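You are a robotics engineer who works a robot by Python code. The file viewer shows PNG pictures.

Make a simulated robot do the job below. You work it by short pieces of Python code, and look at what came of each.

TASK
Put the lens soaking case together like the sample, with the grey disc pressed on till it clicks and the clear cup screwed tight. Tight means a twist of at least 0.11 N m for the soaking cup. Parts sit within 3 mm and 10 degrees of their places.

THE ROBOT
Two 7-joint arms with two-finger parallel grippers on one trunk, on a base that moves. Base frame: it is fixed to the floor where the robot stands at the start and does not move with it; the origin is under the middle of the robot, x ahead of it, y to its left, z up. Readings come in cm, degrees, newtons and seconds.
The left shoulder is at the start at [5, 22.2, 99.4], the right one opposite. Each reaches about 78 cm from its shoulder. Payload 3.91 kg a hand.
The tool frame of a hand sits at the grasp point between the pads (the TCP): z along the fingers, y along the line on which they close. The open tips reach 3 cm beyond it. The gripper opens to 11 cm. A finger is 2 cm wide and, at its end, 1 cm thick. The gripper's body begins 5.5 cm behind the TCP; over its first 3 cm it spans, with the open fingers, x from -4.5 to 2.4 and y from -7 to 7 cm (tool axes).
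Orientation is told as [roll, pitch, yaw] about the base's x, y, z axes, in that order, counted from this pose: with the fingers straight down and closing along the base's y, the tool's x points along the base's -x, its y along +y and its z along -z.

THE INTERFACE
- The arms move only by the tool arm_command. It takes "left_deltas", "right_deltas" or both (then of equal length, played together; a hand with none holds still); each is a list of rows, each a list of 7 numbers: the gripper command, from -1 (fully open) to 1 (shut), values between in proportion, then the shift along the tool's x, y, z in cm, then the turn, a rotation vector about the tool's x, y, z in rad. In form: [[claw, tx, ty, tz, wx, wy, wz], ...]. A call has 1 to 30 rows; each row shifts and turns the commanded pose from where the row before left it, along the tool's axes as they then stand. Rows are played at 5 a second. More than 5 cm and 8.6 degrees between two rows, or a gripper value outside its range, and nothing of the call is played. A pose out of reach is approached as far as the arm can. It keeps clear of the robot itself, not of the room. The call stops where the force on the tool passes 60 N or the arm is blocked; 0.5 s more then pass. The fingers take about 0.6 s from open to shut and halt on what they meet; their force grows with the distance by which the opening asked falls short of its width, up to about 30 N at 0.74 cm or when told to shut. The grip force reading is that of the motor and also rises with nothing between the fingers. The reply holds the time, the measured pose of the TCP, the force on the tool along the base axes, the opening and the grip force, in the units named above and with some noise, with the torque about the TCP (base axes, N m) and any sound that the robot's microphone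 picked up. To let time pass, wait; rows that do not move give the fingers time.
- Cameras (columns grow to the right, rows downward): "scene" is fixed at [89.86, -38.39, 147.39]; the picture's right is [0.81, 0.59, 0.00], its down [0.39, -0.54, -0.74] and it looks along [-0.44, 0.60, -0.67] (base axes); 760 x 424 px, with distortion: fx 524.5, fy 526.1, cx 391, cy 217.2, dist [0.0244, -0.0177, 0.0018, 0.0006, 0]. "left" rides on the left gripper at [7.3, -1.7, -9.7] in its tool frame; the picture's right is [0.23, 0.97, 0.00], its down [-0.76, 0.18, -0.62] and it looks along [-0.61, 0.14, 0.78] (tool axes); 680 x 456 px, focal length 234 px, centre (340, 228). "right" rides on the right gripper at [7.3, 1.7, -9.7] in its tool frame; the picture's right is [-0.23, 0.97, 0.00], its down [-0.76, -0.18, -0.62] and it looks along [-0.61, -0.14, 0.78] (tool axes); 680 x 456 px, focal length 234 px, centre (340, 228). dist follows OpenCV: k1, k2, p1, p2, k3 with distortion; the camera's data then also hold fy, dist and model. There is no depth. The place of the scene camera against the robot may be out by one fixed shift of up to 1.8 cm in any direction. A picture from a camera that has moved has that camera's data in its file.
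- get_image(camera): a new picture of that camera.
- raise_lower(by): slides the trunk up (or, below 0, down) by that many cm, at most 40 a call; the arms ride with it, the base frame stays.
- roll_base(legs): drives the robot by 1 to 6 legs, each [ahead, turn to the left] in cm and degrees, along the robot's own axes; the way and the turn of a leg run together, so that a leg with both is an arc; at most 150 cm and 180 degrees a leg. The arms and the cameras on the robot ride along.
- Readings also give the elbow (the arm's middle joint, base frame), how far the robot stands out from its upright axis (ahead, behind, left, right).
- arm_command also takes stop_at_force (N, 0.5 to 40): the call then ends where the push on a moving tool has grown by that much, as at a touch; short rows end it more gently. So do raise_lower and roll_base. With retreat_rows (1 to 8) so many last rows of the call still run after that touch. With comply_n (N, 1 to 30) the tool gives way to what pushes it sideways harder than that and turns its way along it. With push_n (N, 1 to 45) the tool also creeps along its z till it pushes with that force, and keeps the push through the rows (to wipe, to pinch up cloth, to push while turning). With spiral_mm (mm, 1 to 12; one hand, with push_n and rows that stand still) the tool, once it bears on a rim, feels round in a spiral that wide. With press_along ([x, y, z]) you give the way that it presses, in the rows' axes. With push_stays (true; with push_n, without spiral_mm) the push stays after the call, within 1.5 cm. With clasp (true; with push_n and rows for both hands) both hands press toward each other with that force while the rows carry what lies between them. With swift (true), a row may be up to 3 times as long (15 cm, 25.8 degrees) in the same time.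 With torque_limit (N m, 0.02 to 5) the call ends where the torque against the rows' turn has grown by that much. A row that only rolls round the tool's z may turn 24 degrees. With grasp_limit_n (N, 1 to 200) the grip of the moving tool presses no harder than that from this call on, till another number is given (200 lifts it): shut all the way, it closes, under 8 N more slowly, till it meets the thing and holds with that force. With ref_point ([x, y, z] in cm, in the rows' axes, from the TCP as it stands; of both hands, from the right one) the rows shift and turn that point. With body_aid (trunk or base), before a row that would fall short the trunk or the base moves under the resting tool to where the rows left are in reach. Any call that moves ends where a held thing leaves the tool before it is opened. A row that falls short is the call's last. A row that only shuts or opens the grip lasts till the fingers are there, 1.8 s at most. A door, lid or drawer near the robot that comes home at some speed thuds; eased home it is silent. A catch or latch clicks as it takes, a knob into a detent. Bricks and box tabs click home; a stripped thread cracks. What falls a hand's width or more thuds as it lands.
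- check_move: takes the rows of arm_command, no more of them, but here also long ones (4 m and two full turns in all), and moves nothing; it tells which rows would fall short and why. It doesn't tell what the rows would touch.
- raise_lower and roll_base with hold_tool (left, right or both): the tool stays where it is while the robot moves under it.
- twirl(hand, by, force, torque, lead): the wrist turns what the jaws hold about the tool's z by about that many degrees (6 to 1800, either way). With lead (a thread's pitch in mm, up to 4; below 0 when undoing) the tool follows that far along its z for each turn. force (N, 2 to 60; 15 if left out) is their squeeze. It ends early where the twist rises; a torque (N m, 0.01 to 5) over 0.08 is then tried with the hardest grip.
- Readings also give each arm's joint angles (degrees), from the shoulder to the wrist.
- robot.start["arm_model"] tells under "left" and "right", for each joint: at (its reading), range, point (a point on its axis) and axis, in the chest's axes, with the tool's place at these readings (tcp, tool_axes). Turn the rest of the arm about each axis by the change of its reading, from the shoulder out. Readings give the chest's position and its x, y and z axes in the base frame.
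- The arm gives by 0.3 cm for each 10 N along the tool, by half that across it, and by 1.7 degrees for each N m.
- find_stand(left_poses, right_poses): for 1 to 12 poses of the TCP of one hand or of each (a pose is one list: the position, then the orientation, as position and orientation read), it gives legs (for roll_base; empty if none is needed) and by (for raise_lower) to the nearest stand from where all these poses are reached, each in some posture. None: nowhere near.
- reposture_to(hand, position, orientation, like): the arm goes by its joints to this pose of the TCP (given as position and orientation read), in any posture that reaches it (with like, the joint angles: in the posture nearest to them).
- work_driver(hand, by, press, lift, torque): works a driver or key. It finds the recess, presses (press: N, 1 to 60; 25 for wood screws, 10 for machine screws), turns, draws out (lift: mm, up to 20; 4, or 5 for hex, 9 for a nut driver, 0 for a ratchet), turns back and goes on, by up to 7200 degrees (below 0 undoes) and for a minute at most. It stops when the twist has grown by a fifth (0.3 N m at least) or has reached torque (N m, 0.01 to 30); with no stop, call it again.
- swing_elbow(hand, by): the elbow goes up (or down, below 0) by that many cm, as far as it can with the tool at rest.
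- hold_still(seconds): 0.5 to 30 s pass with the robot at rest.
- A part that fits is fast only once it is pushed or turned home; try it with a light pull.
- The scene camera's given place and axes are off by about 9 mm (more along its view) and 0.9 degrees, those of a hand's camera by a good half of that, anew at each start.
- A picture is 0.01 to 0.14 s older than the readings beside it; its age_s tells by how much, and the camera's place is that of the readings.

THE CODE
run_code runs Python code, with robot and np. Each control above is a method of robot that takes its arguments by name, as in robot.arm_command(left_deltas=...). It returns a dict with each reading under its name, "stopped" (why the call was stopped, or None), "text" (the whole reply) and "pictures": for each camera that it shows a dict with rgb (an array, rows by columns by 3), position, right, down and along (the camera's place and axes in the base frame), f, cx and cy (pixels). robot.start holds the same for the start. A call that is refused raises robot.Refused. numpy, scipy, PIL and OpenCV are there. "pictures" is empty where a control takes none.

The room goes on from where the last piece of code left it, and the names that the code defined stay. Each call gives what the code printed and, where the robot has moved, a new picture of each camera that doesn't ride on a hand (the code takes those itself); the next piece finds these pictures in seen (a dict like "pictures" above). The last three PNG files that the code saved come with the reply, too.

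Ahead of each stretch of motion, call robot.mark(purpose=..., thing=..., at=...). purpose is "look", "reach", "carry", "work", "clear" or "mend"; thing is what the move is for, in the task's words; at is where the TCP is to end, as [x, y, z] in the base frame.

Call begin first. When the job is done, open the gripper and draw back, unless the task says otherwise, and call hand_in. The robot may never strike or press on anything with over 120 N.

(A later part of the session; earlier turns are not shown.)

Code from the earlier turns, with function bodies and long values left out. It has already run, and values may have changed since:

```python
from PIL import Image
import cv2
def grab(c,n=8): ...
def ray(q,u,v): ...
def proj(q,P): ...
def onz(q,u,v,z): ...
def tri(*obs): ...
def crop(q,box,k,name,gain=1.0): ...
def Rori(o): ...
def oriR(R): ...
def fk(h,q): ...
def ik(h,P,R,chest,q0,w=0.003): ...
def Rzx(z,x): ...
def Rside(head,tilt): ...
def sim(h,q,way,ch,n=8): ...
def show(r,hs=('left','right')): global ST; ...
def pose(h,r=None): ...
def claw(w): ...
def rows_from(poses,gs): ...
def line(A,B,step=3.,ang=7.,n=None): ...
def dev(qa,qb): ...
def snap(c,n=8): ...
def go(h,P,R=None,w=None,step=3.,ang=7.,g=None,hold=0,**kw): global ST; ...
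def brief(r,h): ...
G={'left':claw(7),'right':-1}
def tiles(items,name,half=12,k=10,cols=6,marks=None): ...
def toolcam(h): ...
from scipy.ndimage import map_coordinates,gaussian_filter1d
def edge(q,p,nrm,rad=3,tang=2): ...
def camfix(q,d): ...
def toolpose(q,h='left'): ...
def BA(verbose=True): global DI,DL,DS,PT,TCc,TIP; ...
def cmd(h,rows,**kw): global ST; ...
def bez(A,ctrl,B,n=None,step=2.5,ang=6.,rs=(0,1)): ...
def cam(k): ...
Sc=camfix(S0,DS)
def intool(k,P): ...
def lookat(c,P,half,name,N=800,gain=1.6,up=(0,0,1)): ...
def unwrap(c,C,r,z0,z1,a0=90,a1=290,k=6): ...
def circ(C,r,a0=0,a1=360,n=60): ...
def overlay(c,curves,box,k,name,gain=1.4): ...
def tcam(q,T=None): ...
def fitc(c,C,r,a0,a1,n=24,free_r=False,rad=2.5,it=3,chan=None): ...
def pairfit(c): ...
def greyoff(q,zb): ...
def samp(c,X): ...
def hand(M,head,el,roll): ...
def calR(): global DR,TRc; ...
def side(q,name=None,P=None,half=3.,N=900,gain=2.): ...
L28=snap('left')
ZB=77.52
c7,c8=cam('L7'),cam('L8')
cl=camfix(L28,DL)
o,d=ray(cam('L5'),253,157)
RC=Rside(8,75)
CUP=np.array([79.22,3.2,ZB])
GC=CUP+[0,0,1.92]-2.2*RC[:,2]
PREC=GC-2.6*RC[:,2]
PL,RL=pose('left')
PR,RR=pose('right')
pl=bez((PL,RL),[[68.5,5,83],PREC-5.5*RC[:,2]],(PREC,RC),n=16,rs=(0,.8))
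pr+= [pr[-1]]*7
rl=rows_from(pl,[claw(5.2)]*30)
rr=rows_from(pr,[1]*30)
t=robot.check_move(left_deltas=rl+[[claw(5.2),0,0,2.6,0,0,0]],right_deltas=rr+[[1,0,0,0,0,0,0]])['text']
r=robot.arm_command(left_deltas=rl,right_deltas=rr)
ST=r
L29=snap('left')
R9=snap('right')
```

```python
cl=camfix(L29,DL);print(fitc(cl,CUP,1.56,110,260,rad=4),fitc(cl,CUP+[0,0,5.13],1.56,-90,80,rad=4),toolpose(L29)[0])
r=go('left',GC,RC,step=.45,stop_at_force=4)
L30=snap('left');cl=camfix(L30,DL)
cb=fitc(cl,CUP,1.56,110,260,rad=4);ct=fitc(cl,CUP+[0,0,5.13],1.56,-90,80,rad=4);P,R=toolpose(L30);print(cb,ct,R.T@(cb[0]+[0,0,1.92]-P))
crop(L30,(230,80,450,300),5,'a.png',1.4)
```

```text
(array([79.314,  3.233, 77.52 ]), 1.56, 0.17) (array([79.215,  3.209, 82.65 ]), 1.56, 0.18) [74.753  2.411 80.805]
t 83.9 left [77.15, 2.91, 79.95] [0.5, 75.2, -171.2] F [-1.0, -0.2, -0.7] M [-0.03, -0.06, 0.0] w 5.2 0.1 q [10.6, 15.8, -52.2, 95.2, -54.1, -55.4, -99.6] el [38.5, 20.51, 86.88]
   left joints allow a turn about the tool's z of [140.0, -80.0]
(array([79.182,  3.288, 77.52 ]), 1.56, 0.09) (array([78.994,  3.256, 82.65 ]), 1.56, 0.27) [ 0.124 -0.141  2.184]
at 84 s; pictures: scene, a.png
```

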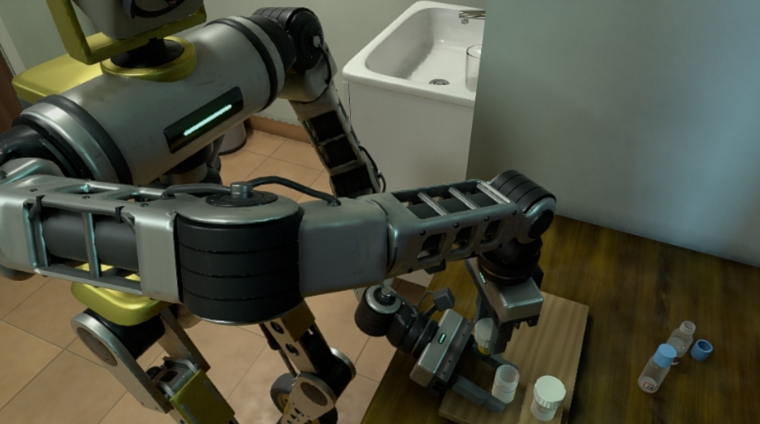

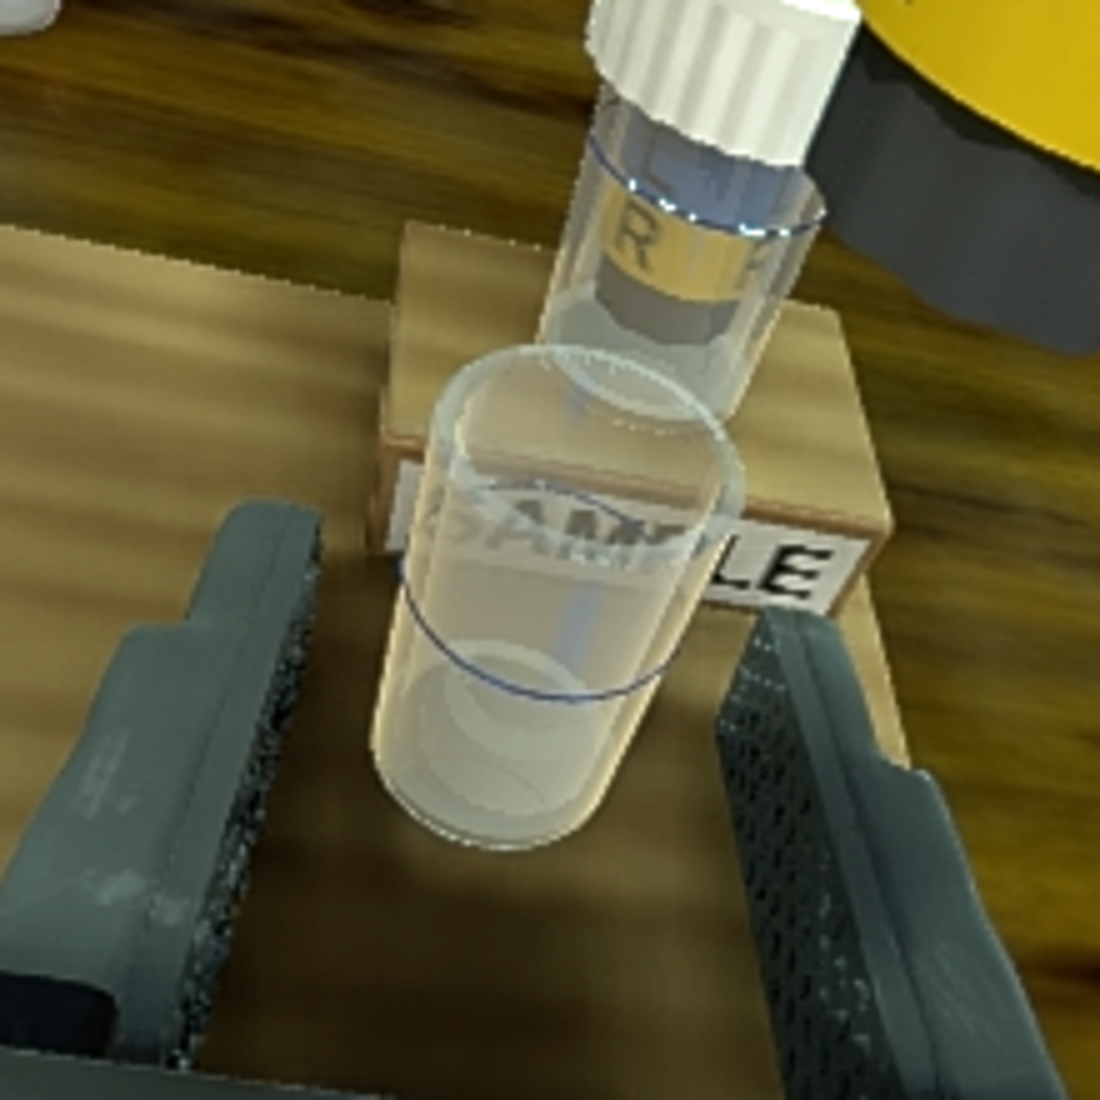

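```python
r=cmd('left',[[claw(5.2),0,-.12,0,0,0,0],[1,0,0,0,0,0,0]],grasp_limit_n=30)
assert 2.7<r['left_gripper_width']<3.3
PL,RL=pose('left');dv=np.array([-3.8,-.55,0])
robot.mark(purpose='carry',thing='clear cup',at=[float(x) for x in PL+dv])
ps=bez((PL,RL),[PL+[0,0,1.1],PL+dv+[0,0,1.1]],(PL+dv+[0,0,.2],RL),n=6)
r=cmd('left',rows_from(ps,[1]*30))
dn=RL.T@[0,0,-.07]
r=cmd('left',[[1,*map(float,dn),0,0,0]]*8,stop_at_force=2.5)
L31=snap('left');R10=snap('right');cl=camfix(L31,DL)
cb=fitc(cl,CUP+dv,1.56,130,240,rad=4);print(cb,[fitc(cl,CUP+dv+[0,0,z],1.56,-90,80,rad=4) for z in (5.0,5.1)])
crop(L31,(200,0,480,300),4,'a.png',1.4);crop(R10,(260,100,420,260),6,'b.png',1.4)
```

```text
t 84.7 left [77.05, 2.95, 79.92] [-0.6, 74.8, -172.4] F [0.8, 0.0, 0.9] M [0.02, -0.01, -0.03] w 3.0 29.6 q [10.5, 16.1, -52.2, 95.5, -53.9, -55.5, -100.0] el [38.31, 20.46, 86.79]
   left joints allow a turn about the tool's z of [140.0, -80.0]
t 86.2 left [73.26, 2.34, 79.99] [-0.6, 74.9, -172.5] F [-0.5, 0.5, 0.5] M [-0.03, 0.01, 0.01] w 3.0 29.6 q [5.5, 17.9, -53.9, 101.5, -57.2, -58.6, -99.8] el [35.77, 21.07, 86.75]
   left joints allow a turn about the tool's z of [140.0, -70.0]
t 88.0 left [73.26, 2.5, 79.91] [-0.5, 74.9, -172.4] F [0.3, 0.9, -0.1] M [-0.01, -0.02, 0.05] w 3.0 29.9 q [5.6, 17.7, -53.9, 101.1, -57.3, -58.5, -99.6] el [35.72, 21.12, 87.02]
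   left joints allow a turn about the tool's z of [140.0, -70.0]
   stopped in row 7 (left hand) the force on the tool changed by as much as was asked; the commanded pose now lies on the row's line, as far along as the tool got
  STOP stopped in row 7 (left hand): the force on the tool changed by as much as was asked; the commanded pose now lies on the row's line, as far along as the tool got
(array([75.513,  2.818, 77.52 ]), 1.56, 0.1) [(array([75.958,  2.833, 82.52 ]), 1.56, 0.68), (array([75.761,  2.872, 82.62 ]), 1.56, 0.82)]
at 88 s; pictures: scene, a.png, b.png
```

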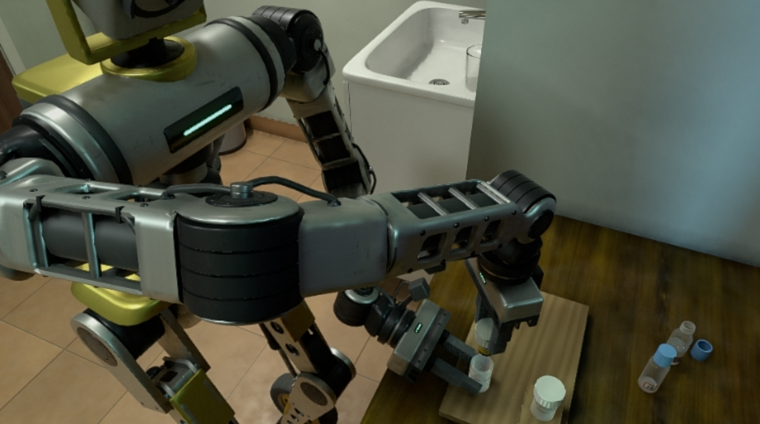

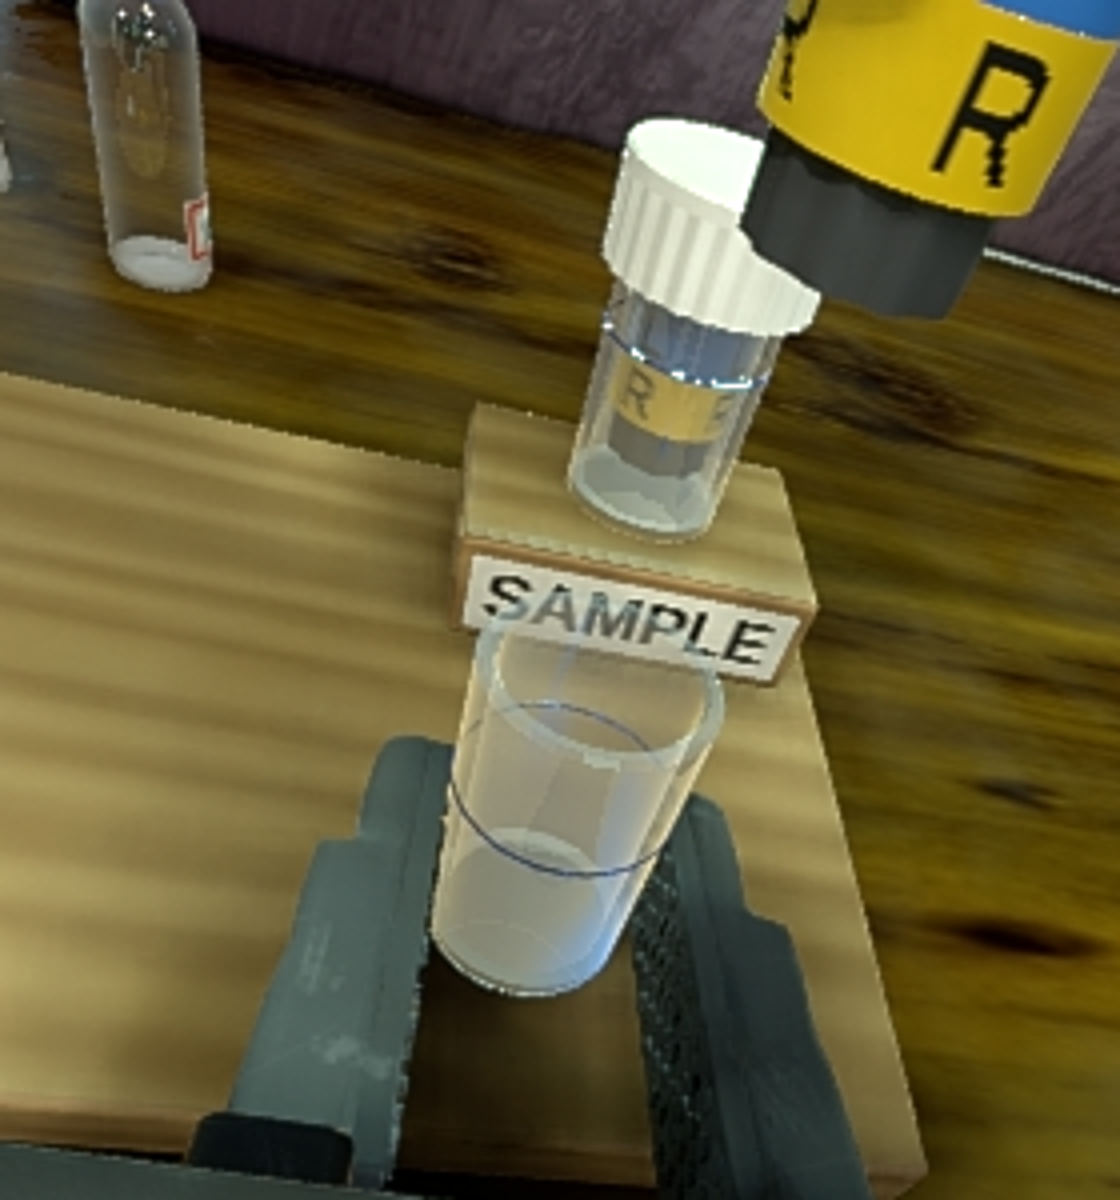

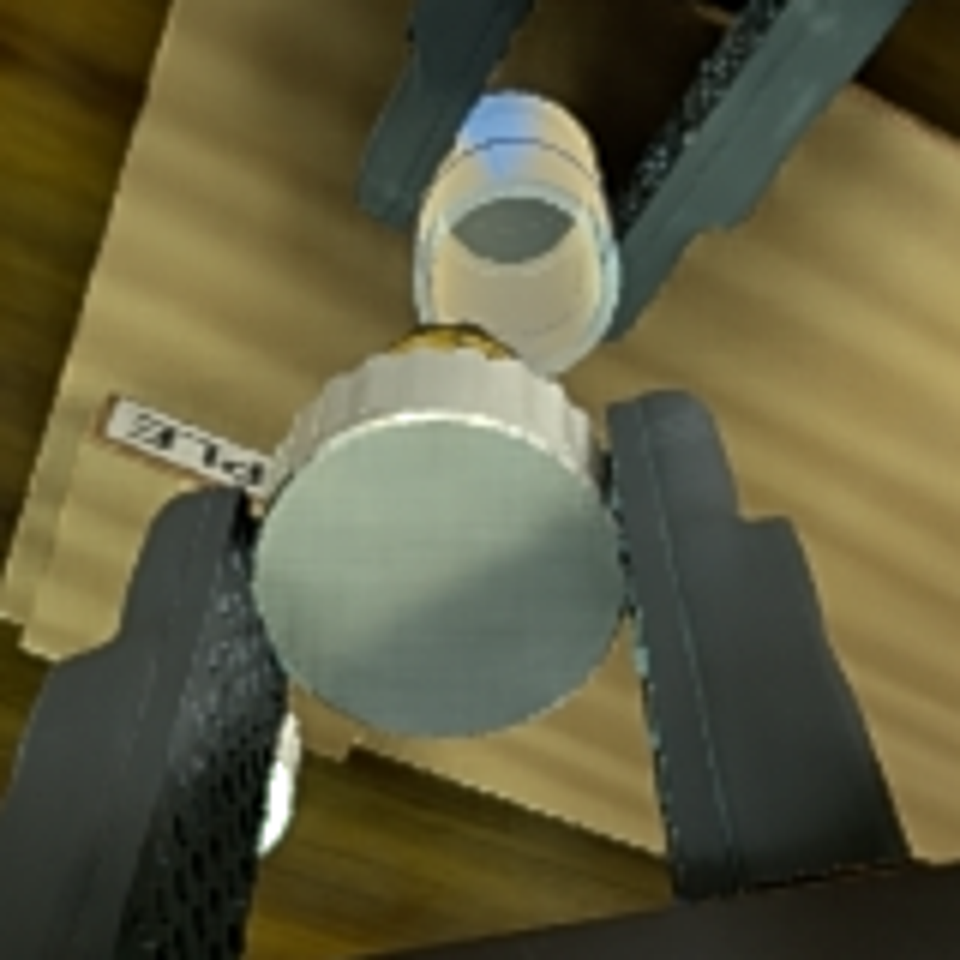

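```python
cr=camfix(R10,DR);f1=fitc(cr,[75.42,2.8,82.62],1.56,110,300,rad=3);print(f1)
R50=Rori([0,0,50])
robot.mark(purpose='carry',thing='white cap with baskets and disc',at=[75.42,2.8,85.3])
PR,RR=pose('right')
ps=bez((PR,RR),[[75.42,2.8,92]],([75.42,2.8,89.3],R50),n=5)
r=cmd('right',rows_from(ps,[1]*30))
L32=snap('left');R11=snap('right');cl=camfix(L32,DL);cr=camfix(R11,DR)
PR,RR=pose('right')
print('left sees yellow bot',fitc(cl,[PR[0],PR[1],PR[2]-5.45],1.15,105,245,rad=5,chan=[.5,.5,-1.5]),'blue bot',fitc(cl,[PR[0],PR[1],PR[2]-4.45],1.15,105,245,rad=5,chan=[1,0,-1]))
overlay(cl,[circ([75.42,2.8,82.62],1.56),circ([75.42,2.8,ZB],1.56),circ([75.42,2.8,PR[2]-5.45],1.15),circ([75.42,2.8,PR[2]-3.08],1.9)],(280,20,430,260),5,'a.png',1.3)
overlay(cr,[circ([75.42,2.8,82.62],1.56),circ([75.42,2.8,ZB],1.56),circ([75.42,2.8,PR[2]-1.6],1.87)],(290,115,380,230),9,'b.png',1.2)
rows=[[1,0,0,4,0,0,0]]+[[1,0,0,.05,0,0,np.radians(22)]]*15
print(robot.check_move(right_deltas=rows)['text'])
```

```text
(array([75.449,  2.722, 82.62 ]), 1.56, 0.74)
t 89.5 right [75.31, 2.58, 89.33] [-0.1, -0.1, 49.8] F [0.3, -0.2, -1.2] M [0.0, 0.0, 0.01] w 3.68 29.8 q [96.5, -7.1, -115.7, 65.1, -72.1, 69.1, -157.0] el [65.65, -22.66, 117.86]
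   right joints allow a turn about the tool's z of [340.0, -10.0]
left sees yellow bot (array([75.242,  2.79 , 83.88 ]), 1.15, 0.17) blue bot (array([75.167,  2.768, 84.88 ]), 1.15, 0.1)
every row is in reach
at 89 s; pictures: scene, a.png, b.png
```

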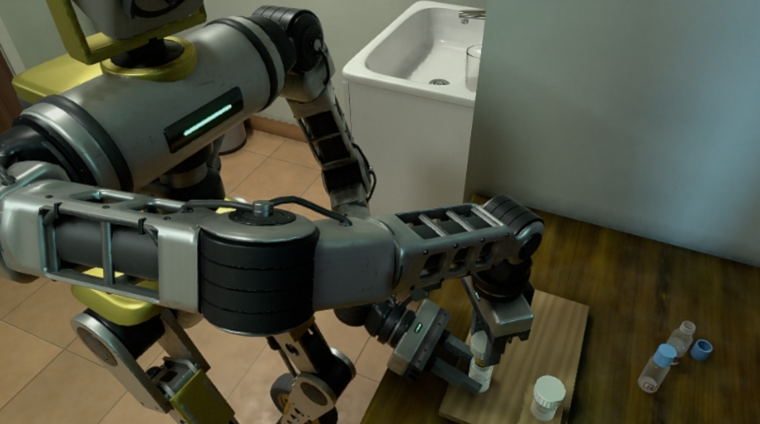

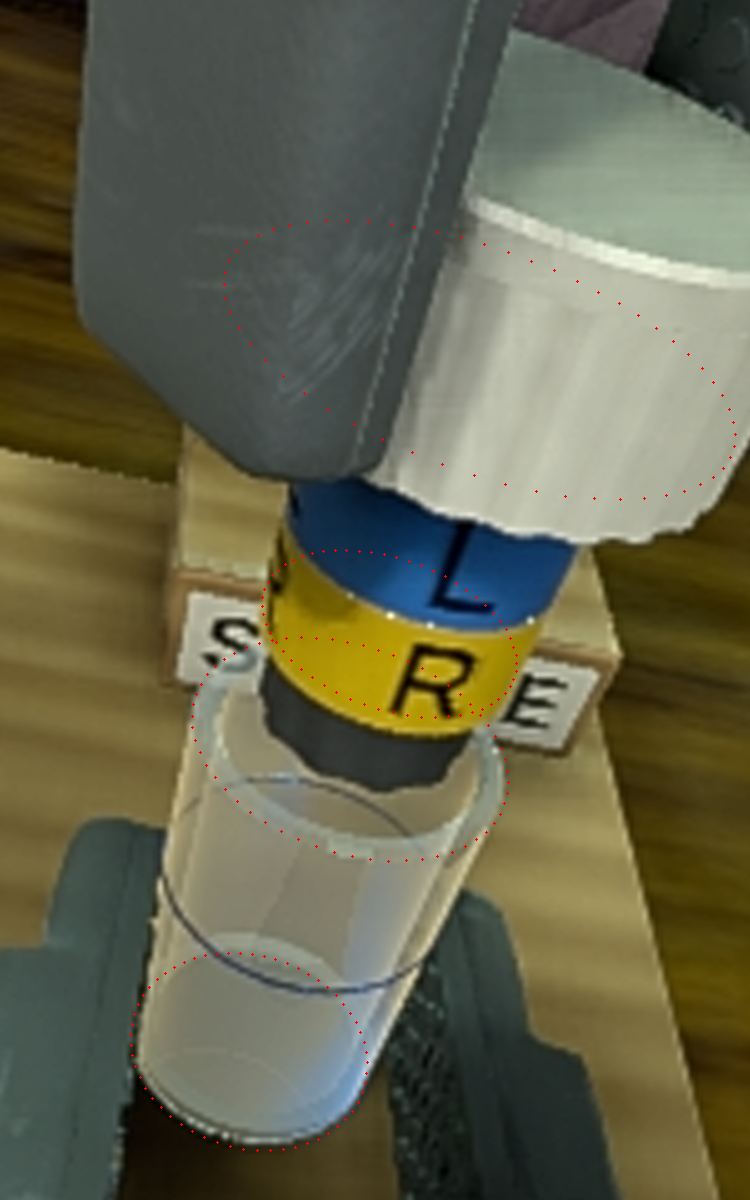

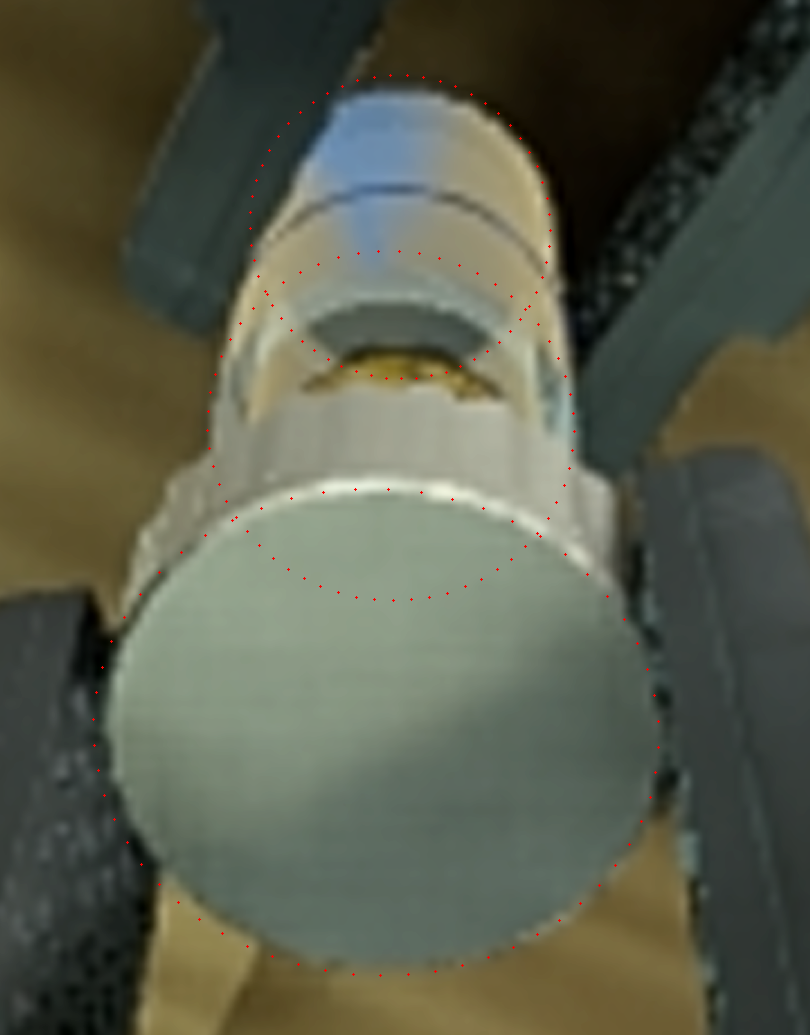

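```python
from scipy.optimize import minimize
from scipy.ndimage import gaussian_filter
def ridge(c):
    a=c['rgb'][...,0].astype(np.float32);return gaussian_filter(a,.6)-gaussian_filter(a,2)
def fitline(c,x0,arcs,mode):
    im=ridge(c)
    def f(x):
        C=[x[0],x[1],x[2] if mode=='z' else x0[2]]
        uv=proj(c,np.vstack([circ(C,1.56,a,b,50) for a,b in arcs]));return map_coordinates(im,[uv[:,1],uv[:,0]],order=1).mean()
    g=np.arange(-.24,.25,.04)
    s0=min([np.array(x0)+[i,j,k] for i in g for j in g for k in (np.arange(-.4,.41,.04) if mode=='z' else [0])],key=f)
    o=minimize(lambda d:f(s0+d),np.zeros(3)+.005,method='Powell');x=s0+o.x
    if mode!='z':x[2]=x0[2]
    return x,o.fun
BL,_=fitline(cl,[75.45,2.8,80.3],[(110,245),(-40,40)],'z');print(BL,_)
print(fitline(tcam(R11,TRc),[0,0,PR[2]-BL[2]],[(-40,70)],'xy'))
print(toolpose(R11,'right')[0],toolpose(L32)[0],ST['left_position'])
print('rim',fitc(cl,[75.45,2.8,82.62],1.56,100,255))
a=lookat(cl,BL+[0,0,2],4,None,N=900,gain=1.4).copy();a[::6,450]=(255,0,0);Image.fromarray(a).save('a.png')
```

```text
[75.52   2.82  80.583] -11.253829
(array([-0.106, -0.086,  8.747]), np.float32(-5.7332935))
[75.367  2.85  89.349] [73.299  2.491 79.905] [73.26, 2.51, 79.91]
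rim (array([75.393,  2.821, 82.62 ]), 1.56, 0.5)
at 89 s; pictures: a.png
```

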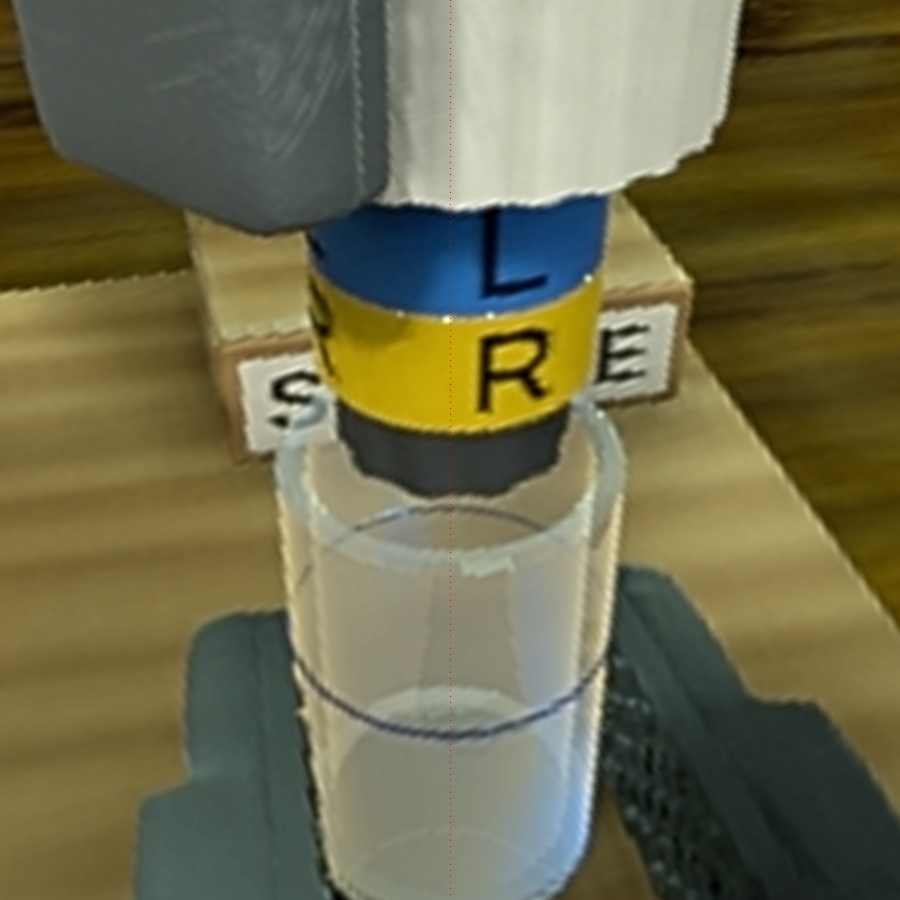

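```python
PR,RR=pose('right');d=RR.T@[.17,.04,-.25]
r=cmd('right',[[1,*map(float,d),0,0,0]]+[[1,0,0,.39,0,0,0]]*8,stop_at_force=3)
def cupcheck(name='a.png'):
    global cl,Lq,Rq
    Lq=snap('left');Rq=snap('right');cl=camfix(Lq,DL);PR,RR=pose('right')
    print('line in right tool',fitline(tcam(Rq,TRc),[0,0,PR[2]-BL[2]],[(-30,60)],'xy'))
    a=lookat(cl,BL+[0,0,1.5],4,None,N=900,gain=1.3).copy();a[::6,450]=(255,0,0);Image.fromarray(a).save(name)
cupcheck();crop(Rq,(280,110,400,240),7,'b.png',1.2)
```

```text
t 91.7 right [75.58, 2.78, 85.78] [-0.1, -0.2, 49.8] F [-0.4, 0.1, 0.2] M [-0.03, 0.01, -0.02] w 3.68 30.0 q [92.2, -8.5, -117.5, 61.6, -74.0, 66.8, -158.1] el [65.29, -21.75, 115.6]
   right joints allow a turn about the tool's z of [340.0, -10.0]
line in right tool (array([0.146, 0.09 , 5.197]), np.float32(-12.197853))
at 92 s; pictures: scene, a.png, b.png
```

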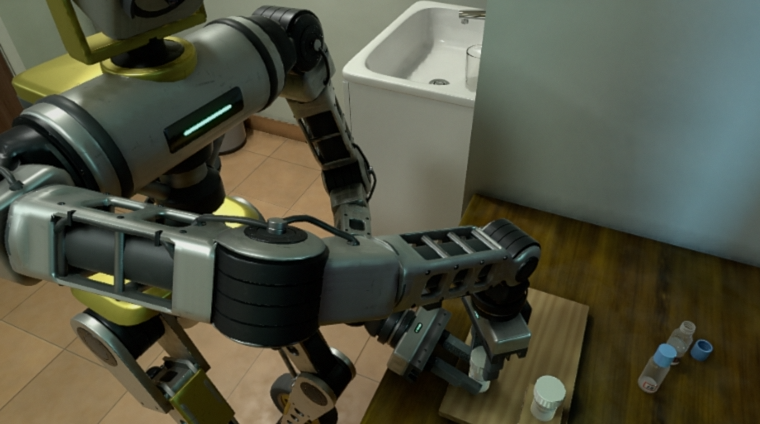

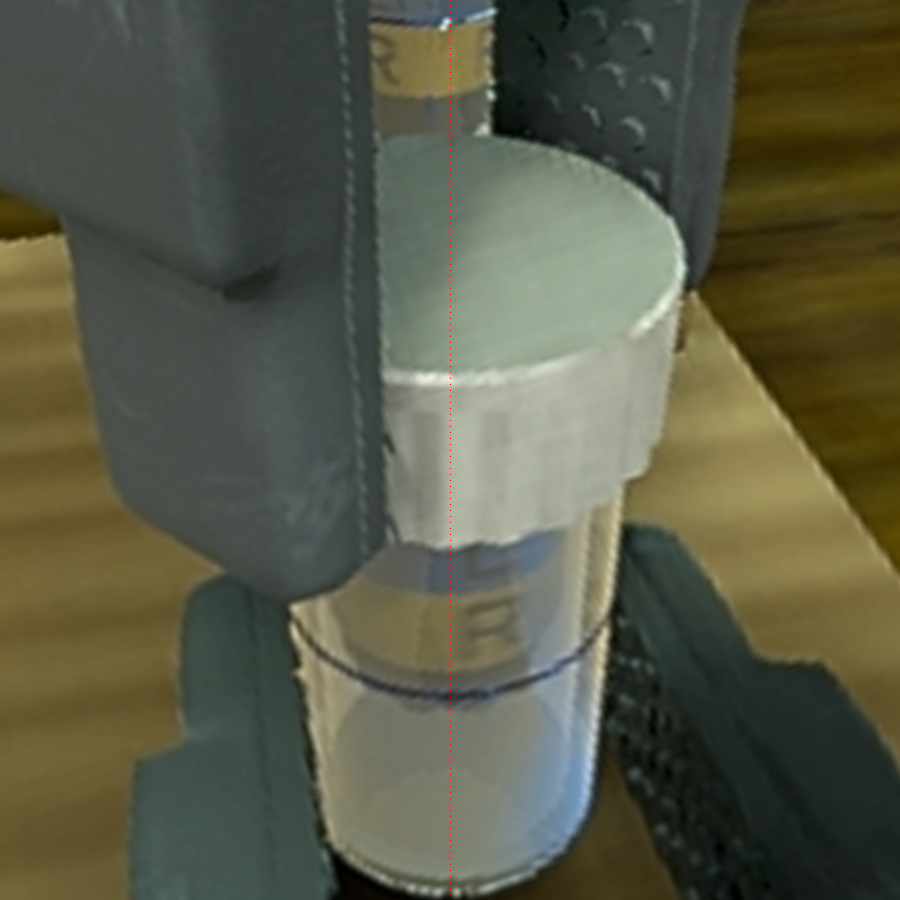

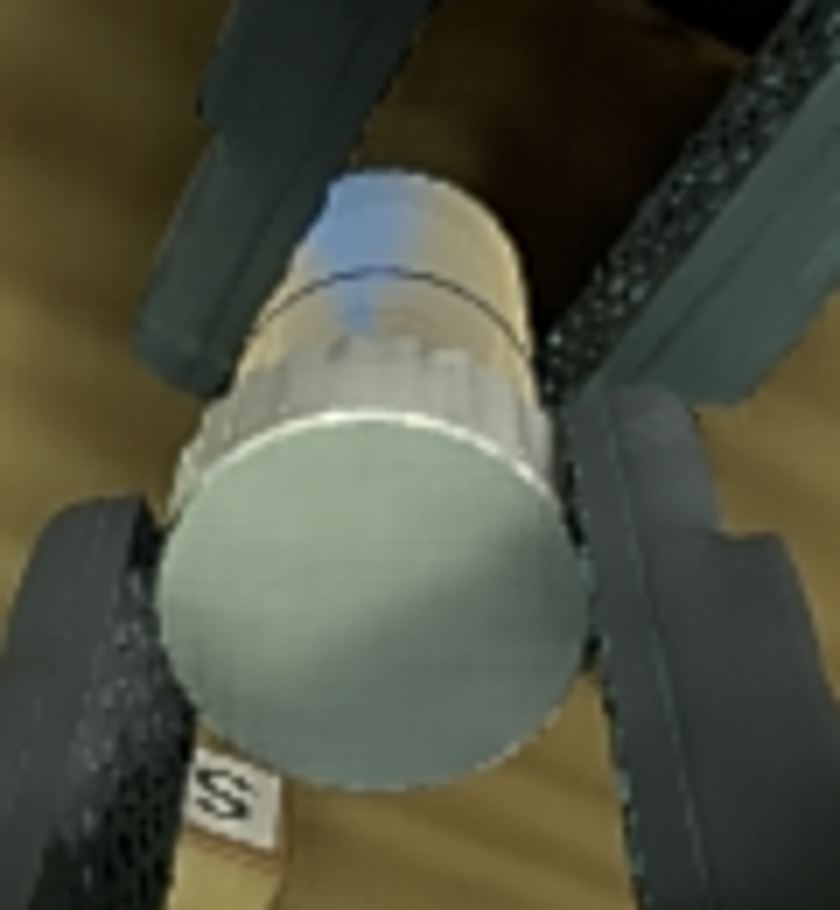

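```python
for z in (84.2,84.3,84.4): print(fitc(cl,[75.5,2.8,z],1.85,-90,10,rad=3))
r=cmd('right',[[1,.07,.045,0,0,0,0]]+[[1,0,0,.1,0,0,0]]*13,stop_at_force=4)
print(r['left_wrist_force'])
cupcheck()
```

```text
(array([75.574,  2.865, 84.2  ]), 1.85, 0.16)
(array([75.369,  2.89 , 84.3  ]), 1.85, 0.12)
(array([75.173,  2.92 , 84.4  ]), 1.85, 0.18)
t 94.3 right [75.47, 2.73, 85.46] [-0.2, -0.1, 49.8] F [0.4, 0.5, -0.2] M [-0.06, -0.02, 0.0] w 3.67 29.8 q [91.7, -8.6, -117.8, 61.6, -74.4, 66.4, -157.9] el [65.43, -22.12, 115.47]
   right joints allow a turn about the tool's z of [340.0, -10.0]
   stopped in row 11 (right hand) the force on the tool changed by as much as was asked; the commanded pose now lies on the row's line, as far along as the tool got
  STOP stopped in row 11 (right hand): the force on the tool changed by as much as was asked; the commanded pose now lies on the row's line, as far along as the tool got
[-1.1, 0.5, -0.2]
line in right tool (array([-0.056,  0.003,  4.877]), np.float32(-12.375055))
at 94 s; pictures: scene, a.png
```

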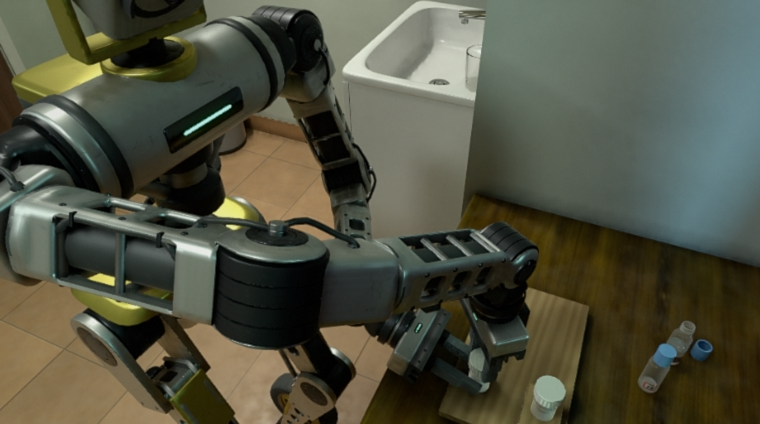

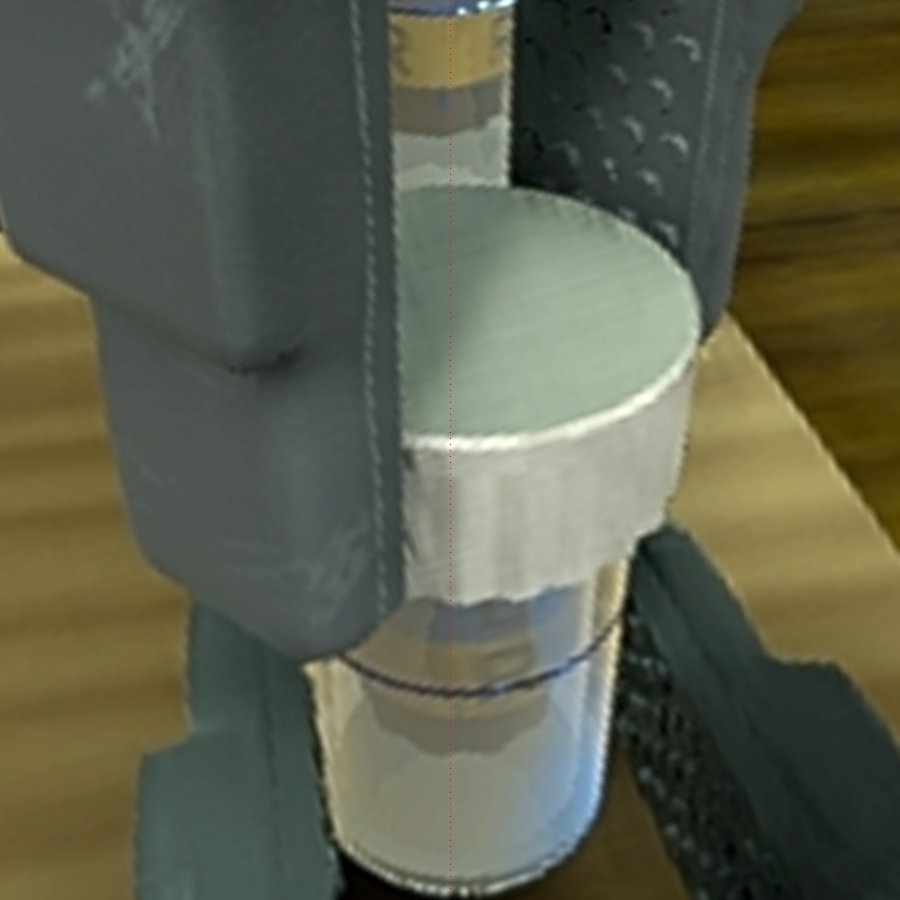

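```python
robot.mark(purpose='work',thing='screw the clear cup and cap tight',at=[75.47,2.8,84.55])
r=cmd('right',[[1,0,0,0,0,0,np.radians(15)]]*22,push_n=5,torque_limit=0.12)
print(r['left_wrist_force'],r['left_moment'],r['left_position'])
cupcheck()
```

```text
t 99.1 right [75.39, 2.74, 85.01] [-0.3, -0.1, 79.9] F [0.4, -0.4, 3.9] M [-0.02, 0.02, 0.0] w 3.67 29.7 q [105.3, -21.1, -146.6, 61.4, -36.1, 50.5, 159.4] el [62.13, -16.75, 120.76]
   right joints allow a turn about the tool's z of [10.0, -340.0]
[1.1, -0.6, -0.8] [0.02, 0.05, 0.01] [73.27, 2.51, 79.91]
line in right tool (array([0.005, 0.016, 4.427]), np.float32(-15.78713))
at 99 s; pictures: scene, a.png
```

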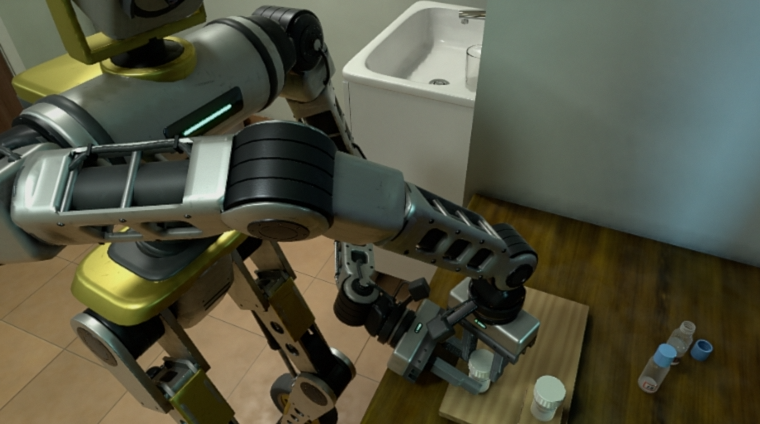

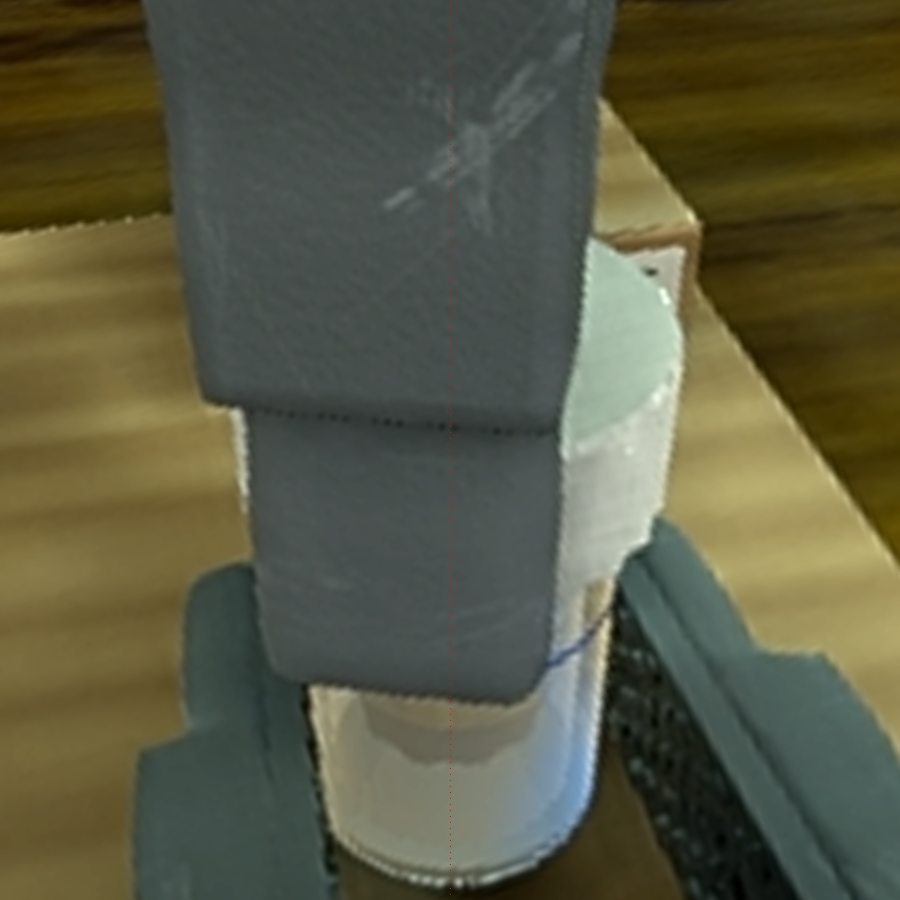

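```python
r=robot.twirl(hand='right',by=900,force=10,torque=0.17,lead=2.5);ST=r;brief(r,'right');brief(r,'left')
cupcheck();crop(Rq,(280,110,400,240),7,'b.png',1.2)
```

```text
t 120.3 right [75.45, 2.77, 84.88] [0.1, -0.6, -60.2] F [-0.3, -0.3, -0.3] M [0.0, -0.01, -0.02] w 5.66 0.1 q [89.7, -8.3, -115.5, 61.0, -77.7, 68.0, -47.3] el [65.12, -22.27, 114.26]
   left_mean force [0.04, -0.27, -0.17]
   right_mean force [-0.15, 0.09, 0.11]
   fingers rolled 199.0
   strokes 4
  STOP the twist at the wrist rose to the torque asked for
t 120.3 left [73.26, 2.5, 79.91] [-0.5, 74.7, -172.3] F [0.3, 0.3, -0.4] M [0.0, 0.01, -0.01] w 2.99 30.0 q [5.6, 17.7, -53.9, 101.1, -57.3, -58.5, -99.6] el [35.72, 21.12, 87.02]
   left_mean force [0.04, -0.27, -0.17]
   right_mean force [-0.15, 0.09, 0.11]
   fingers rolled 199.0
   strokes 4
  STOP the twist at the wrist rose to the torque asked for
line in right tool (array([-0.022, -0.013,  4.297]), np.float32(-9.822925))
at 120 s; pictures: scene, a.png, b.png
```

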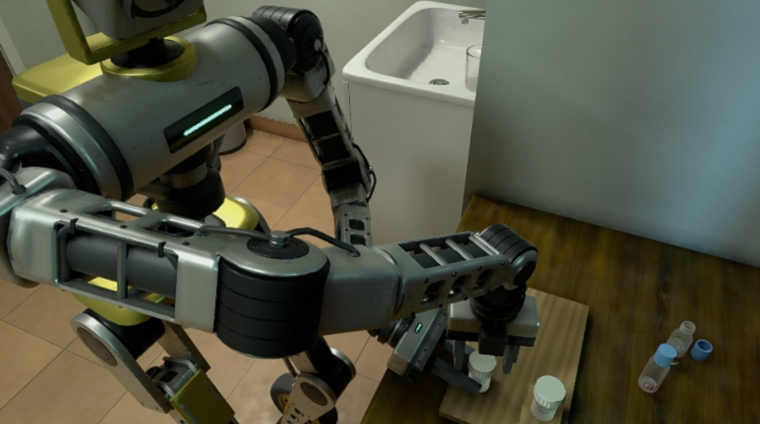

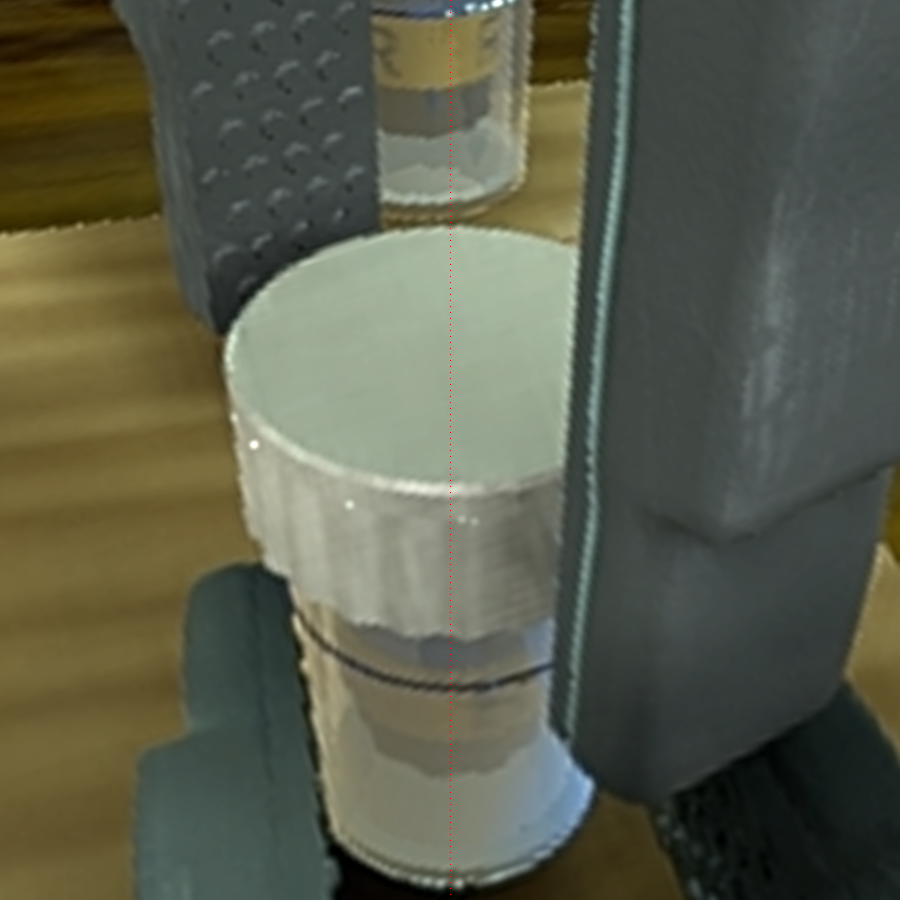

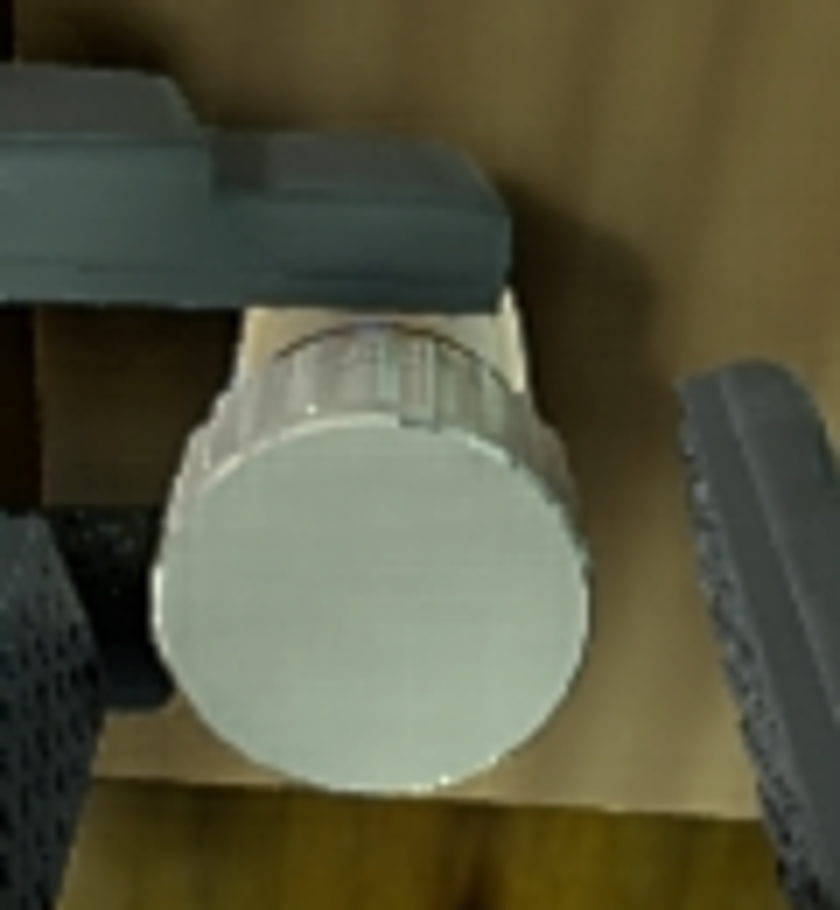

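```python
LF,RF=Lq,Rq
def fitz(c,xy,zs,arcs,r=1.56):
    im=ridge(c)
    def f(z):
        uv=proj(c,np.vstack([circ([xy[0],xy[1],z],r,a,b,50) for a,b in arcs]));return map_coordinates(im,[uv[:,1],uv[:,0]],order=1).mean()
    return round(float(min(zs,key=f)),2)
def strip(c,xy,r_,zb):
    a=np.degrees(np.arctan2(*(c['position'][:2]-xy)[::-1]));z=np.linspace(zb+6.3,zb-.5,680);A=np.radians(np.linspace(a-25,a+25,110))
    X=np.stack([xy[0]+r_*np.cos(A)[None]+0*z[:,None],xy[1]+r_*np.sin(A)[None]+0*z[:,None],z[:,None]+0*A[None]],-1)
    uv=proj(c,X.reshape(-1,3)).reshape(680,110,2).astype(np.float32);o=np.clip(cv2.remap(c['rgb'],uv[...,0],uv[...,1],cv2.INTER_CUBIC)*1.4,0,255).astype(np.uint8)
    for h in range(7): o[630-100*h,:12]=(255,0,0)
    return o
sxy=np.array([85.05,2.77]);oxy=np.array([75.45,2.8])
views=[(cam('L8'),sxy,79.7),(camfix(L28,DL),sxy,79.7),(camfix(L31,DL),sxy,79.7),(camfix(L29,DL),sxy,79.7),(camfix(LF,DL),oxy,ZB)]
Image.fromarray(np.hstack([strip(c,xy,r_,zb) for c,xy,zb in views for r_ in (1.56,1.88)])).save('a.png')
Image.fromarray(np.hstack([lookat(camfix(L31,DL),[85.05,2.77,82.5],3.6,None,N=650,gain=1.3),lookat(camfix(LF,DL),[75.45,2.8,80.3],3.6,None,N=650,gain=1.3)])).save('b.png')
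Sq=camfix(grab('scene'),DS)
Image.fromarray(np.hstack([lookat(Sq,[85.05,2.77,82.5],4,None,N=650,gain=1.2),lookat(Sq,[75.45,2.8,80.3],4,None,N=650,gain=1.2)])).save('c.png')
print([fitz(c,xy,np.arange(zb+2.6,zb+3.6,.01),[(lambda a:(a-50,a+50))(np.degrees(np.arctan2(*(c['position'][:2]-xy)[::-1])))])-zb for c,xy,zb in views])
```

```text
[3.200000000000003, 3.200000000000003, 3.289999999999992, 3.1799999999999926, 3.260000000000005]
at 120 s; pictures: a.png, b.png, c.png
```

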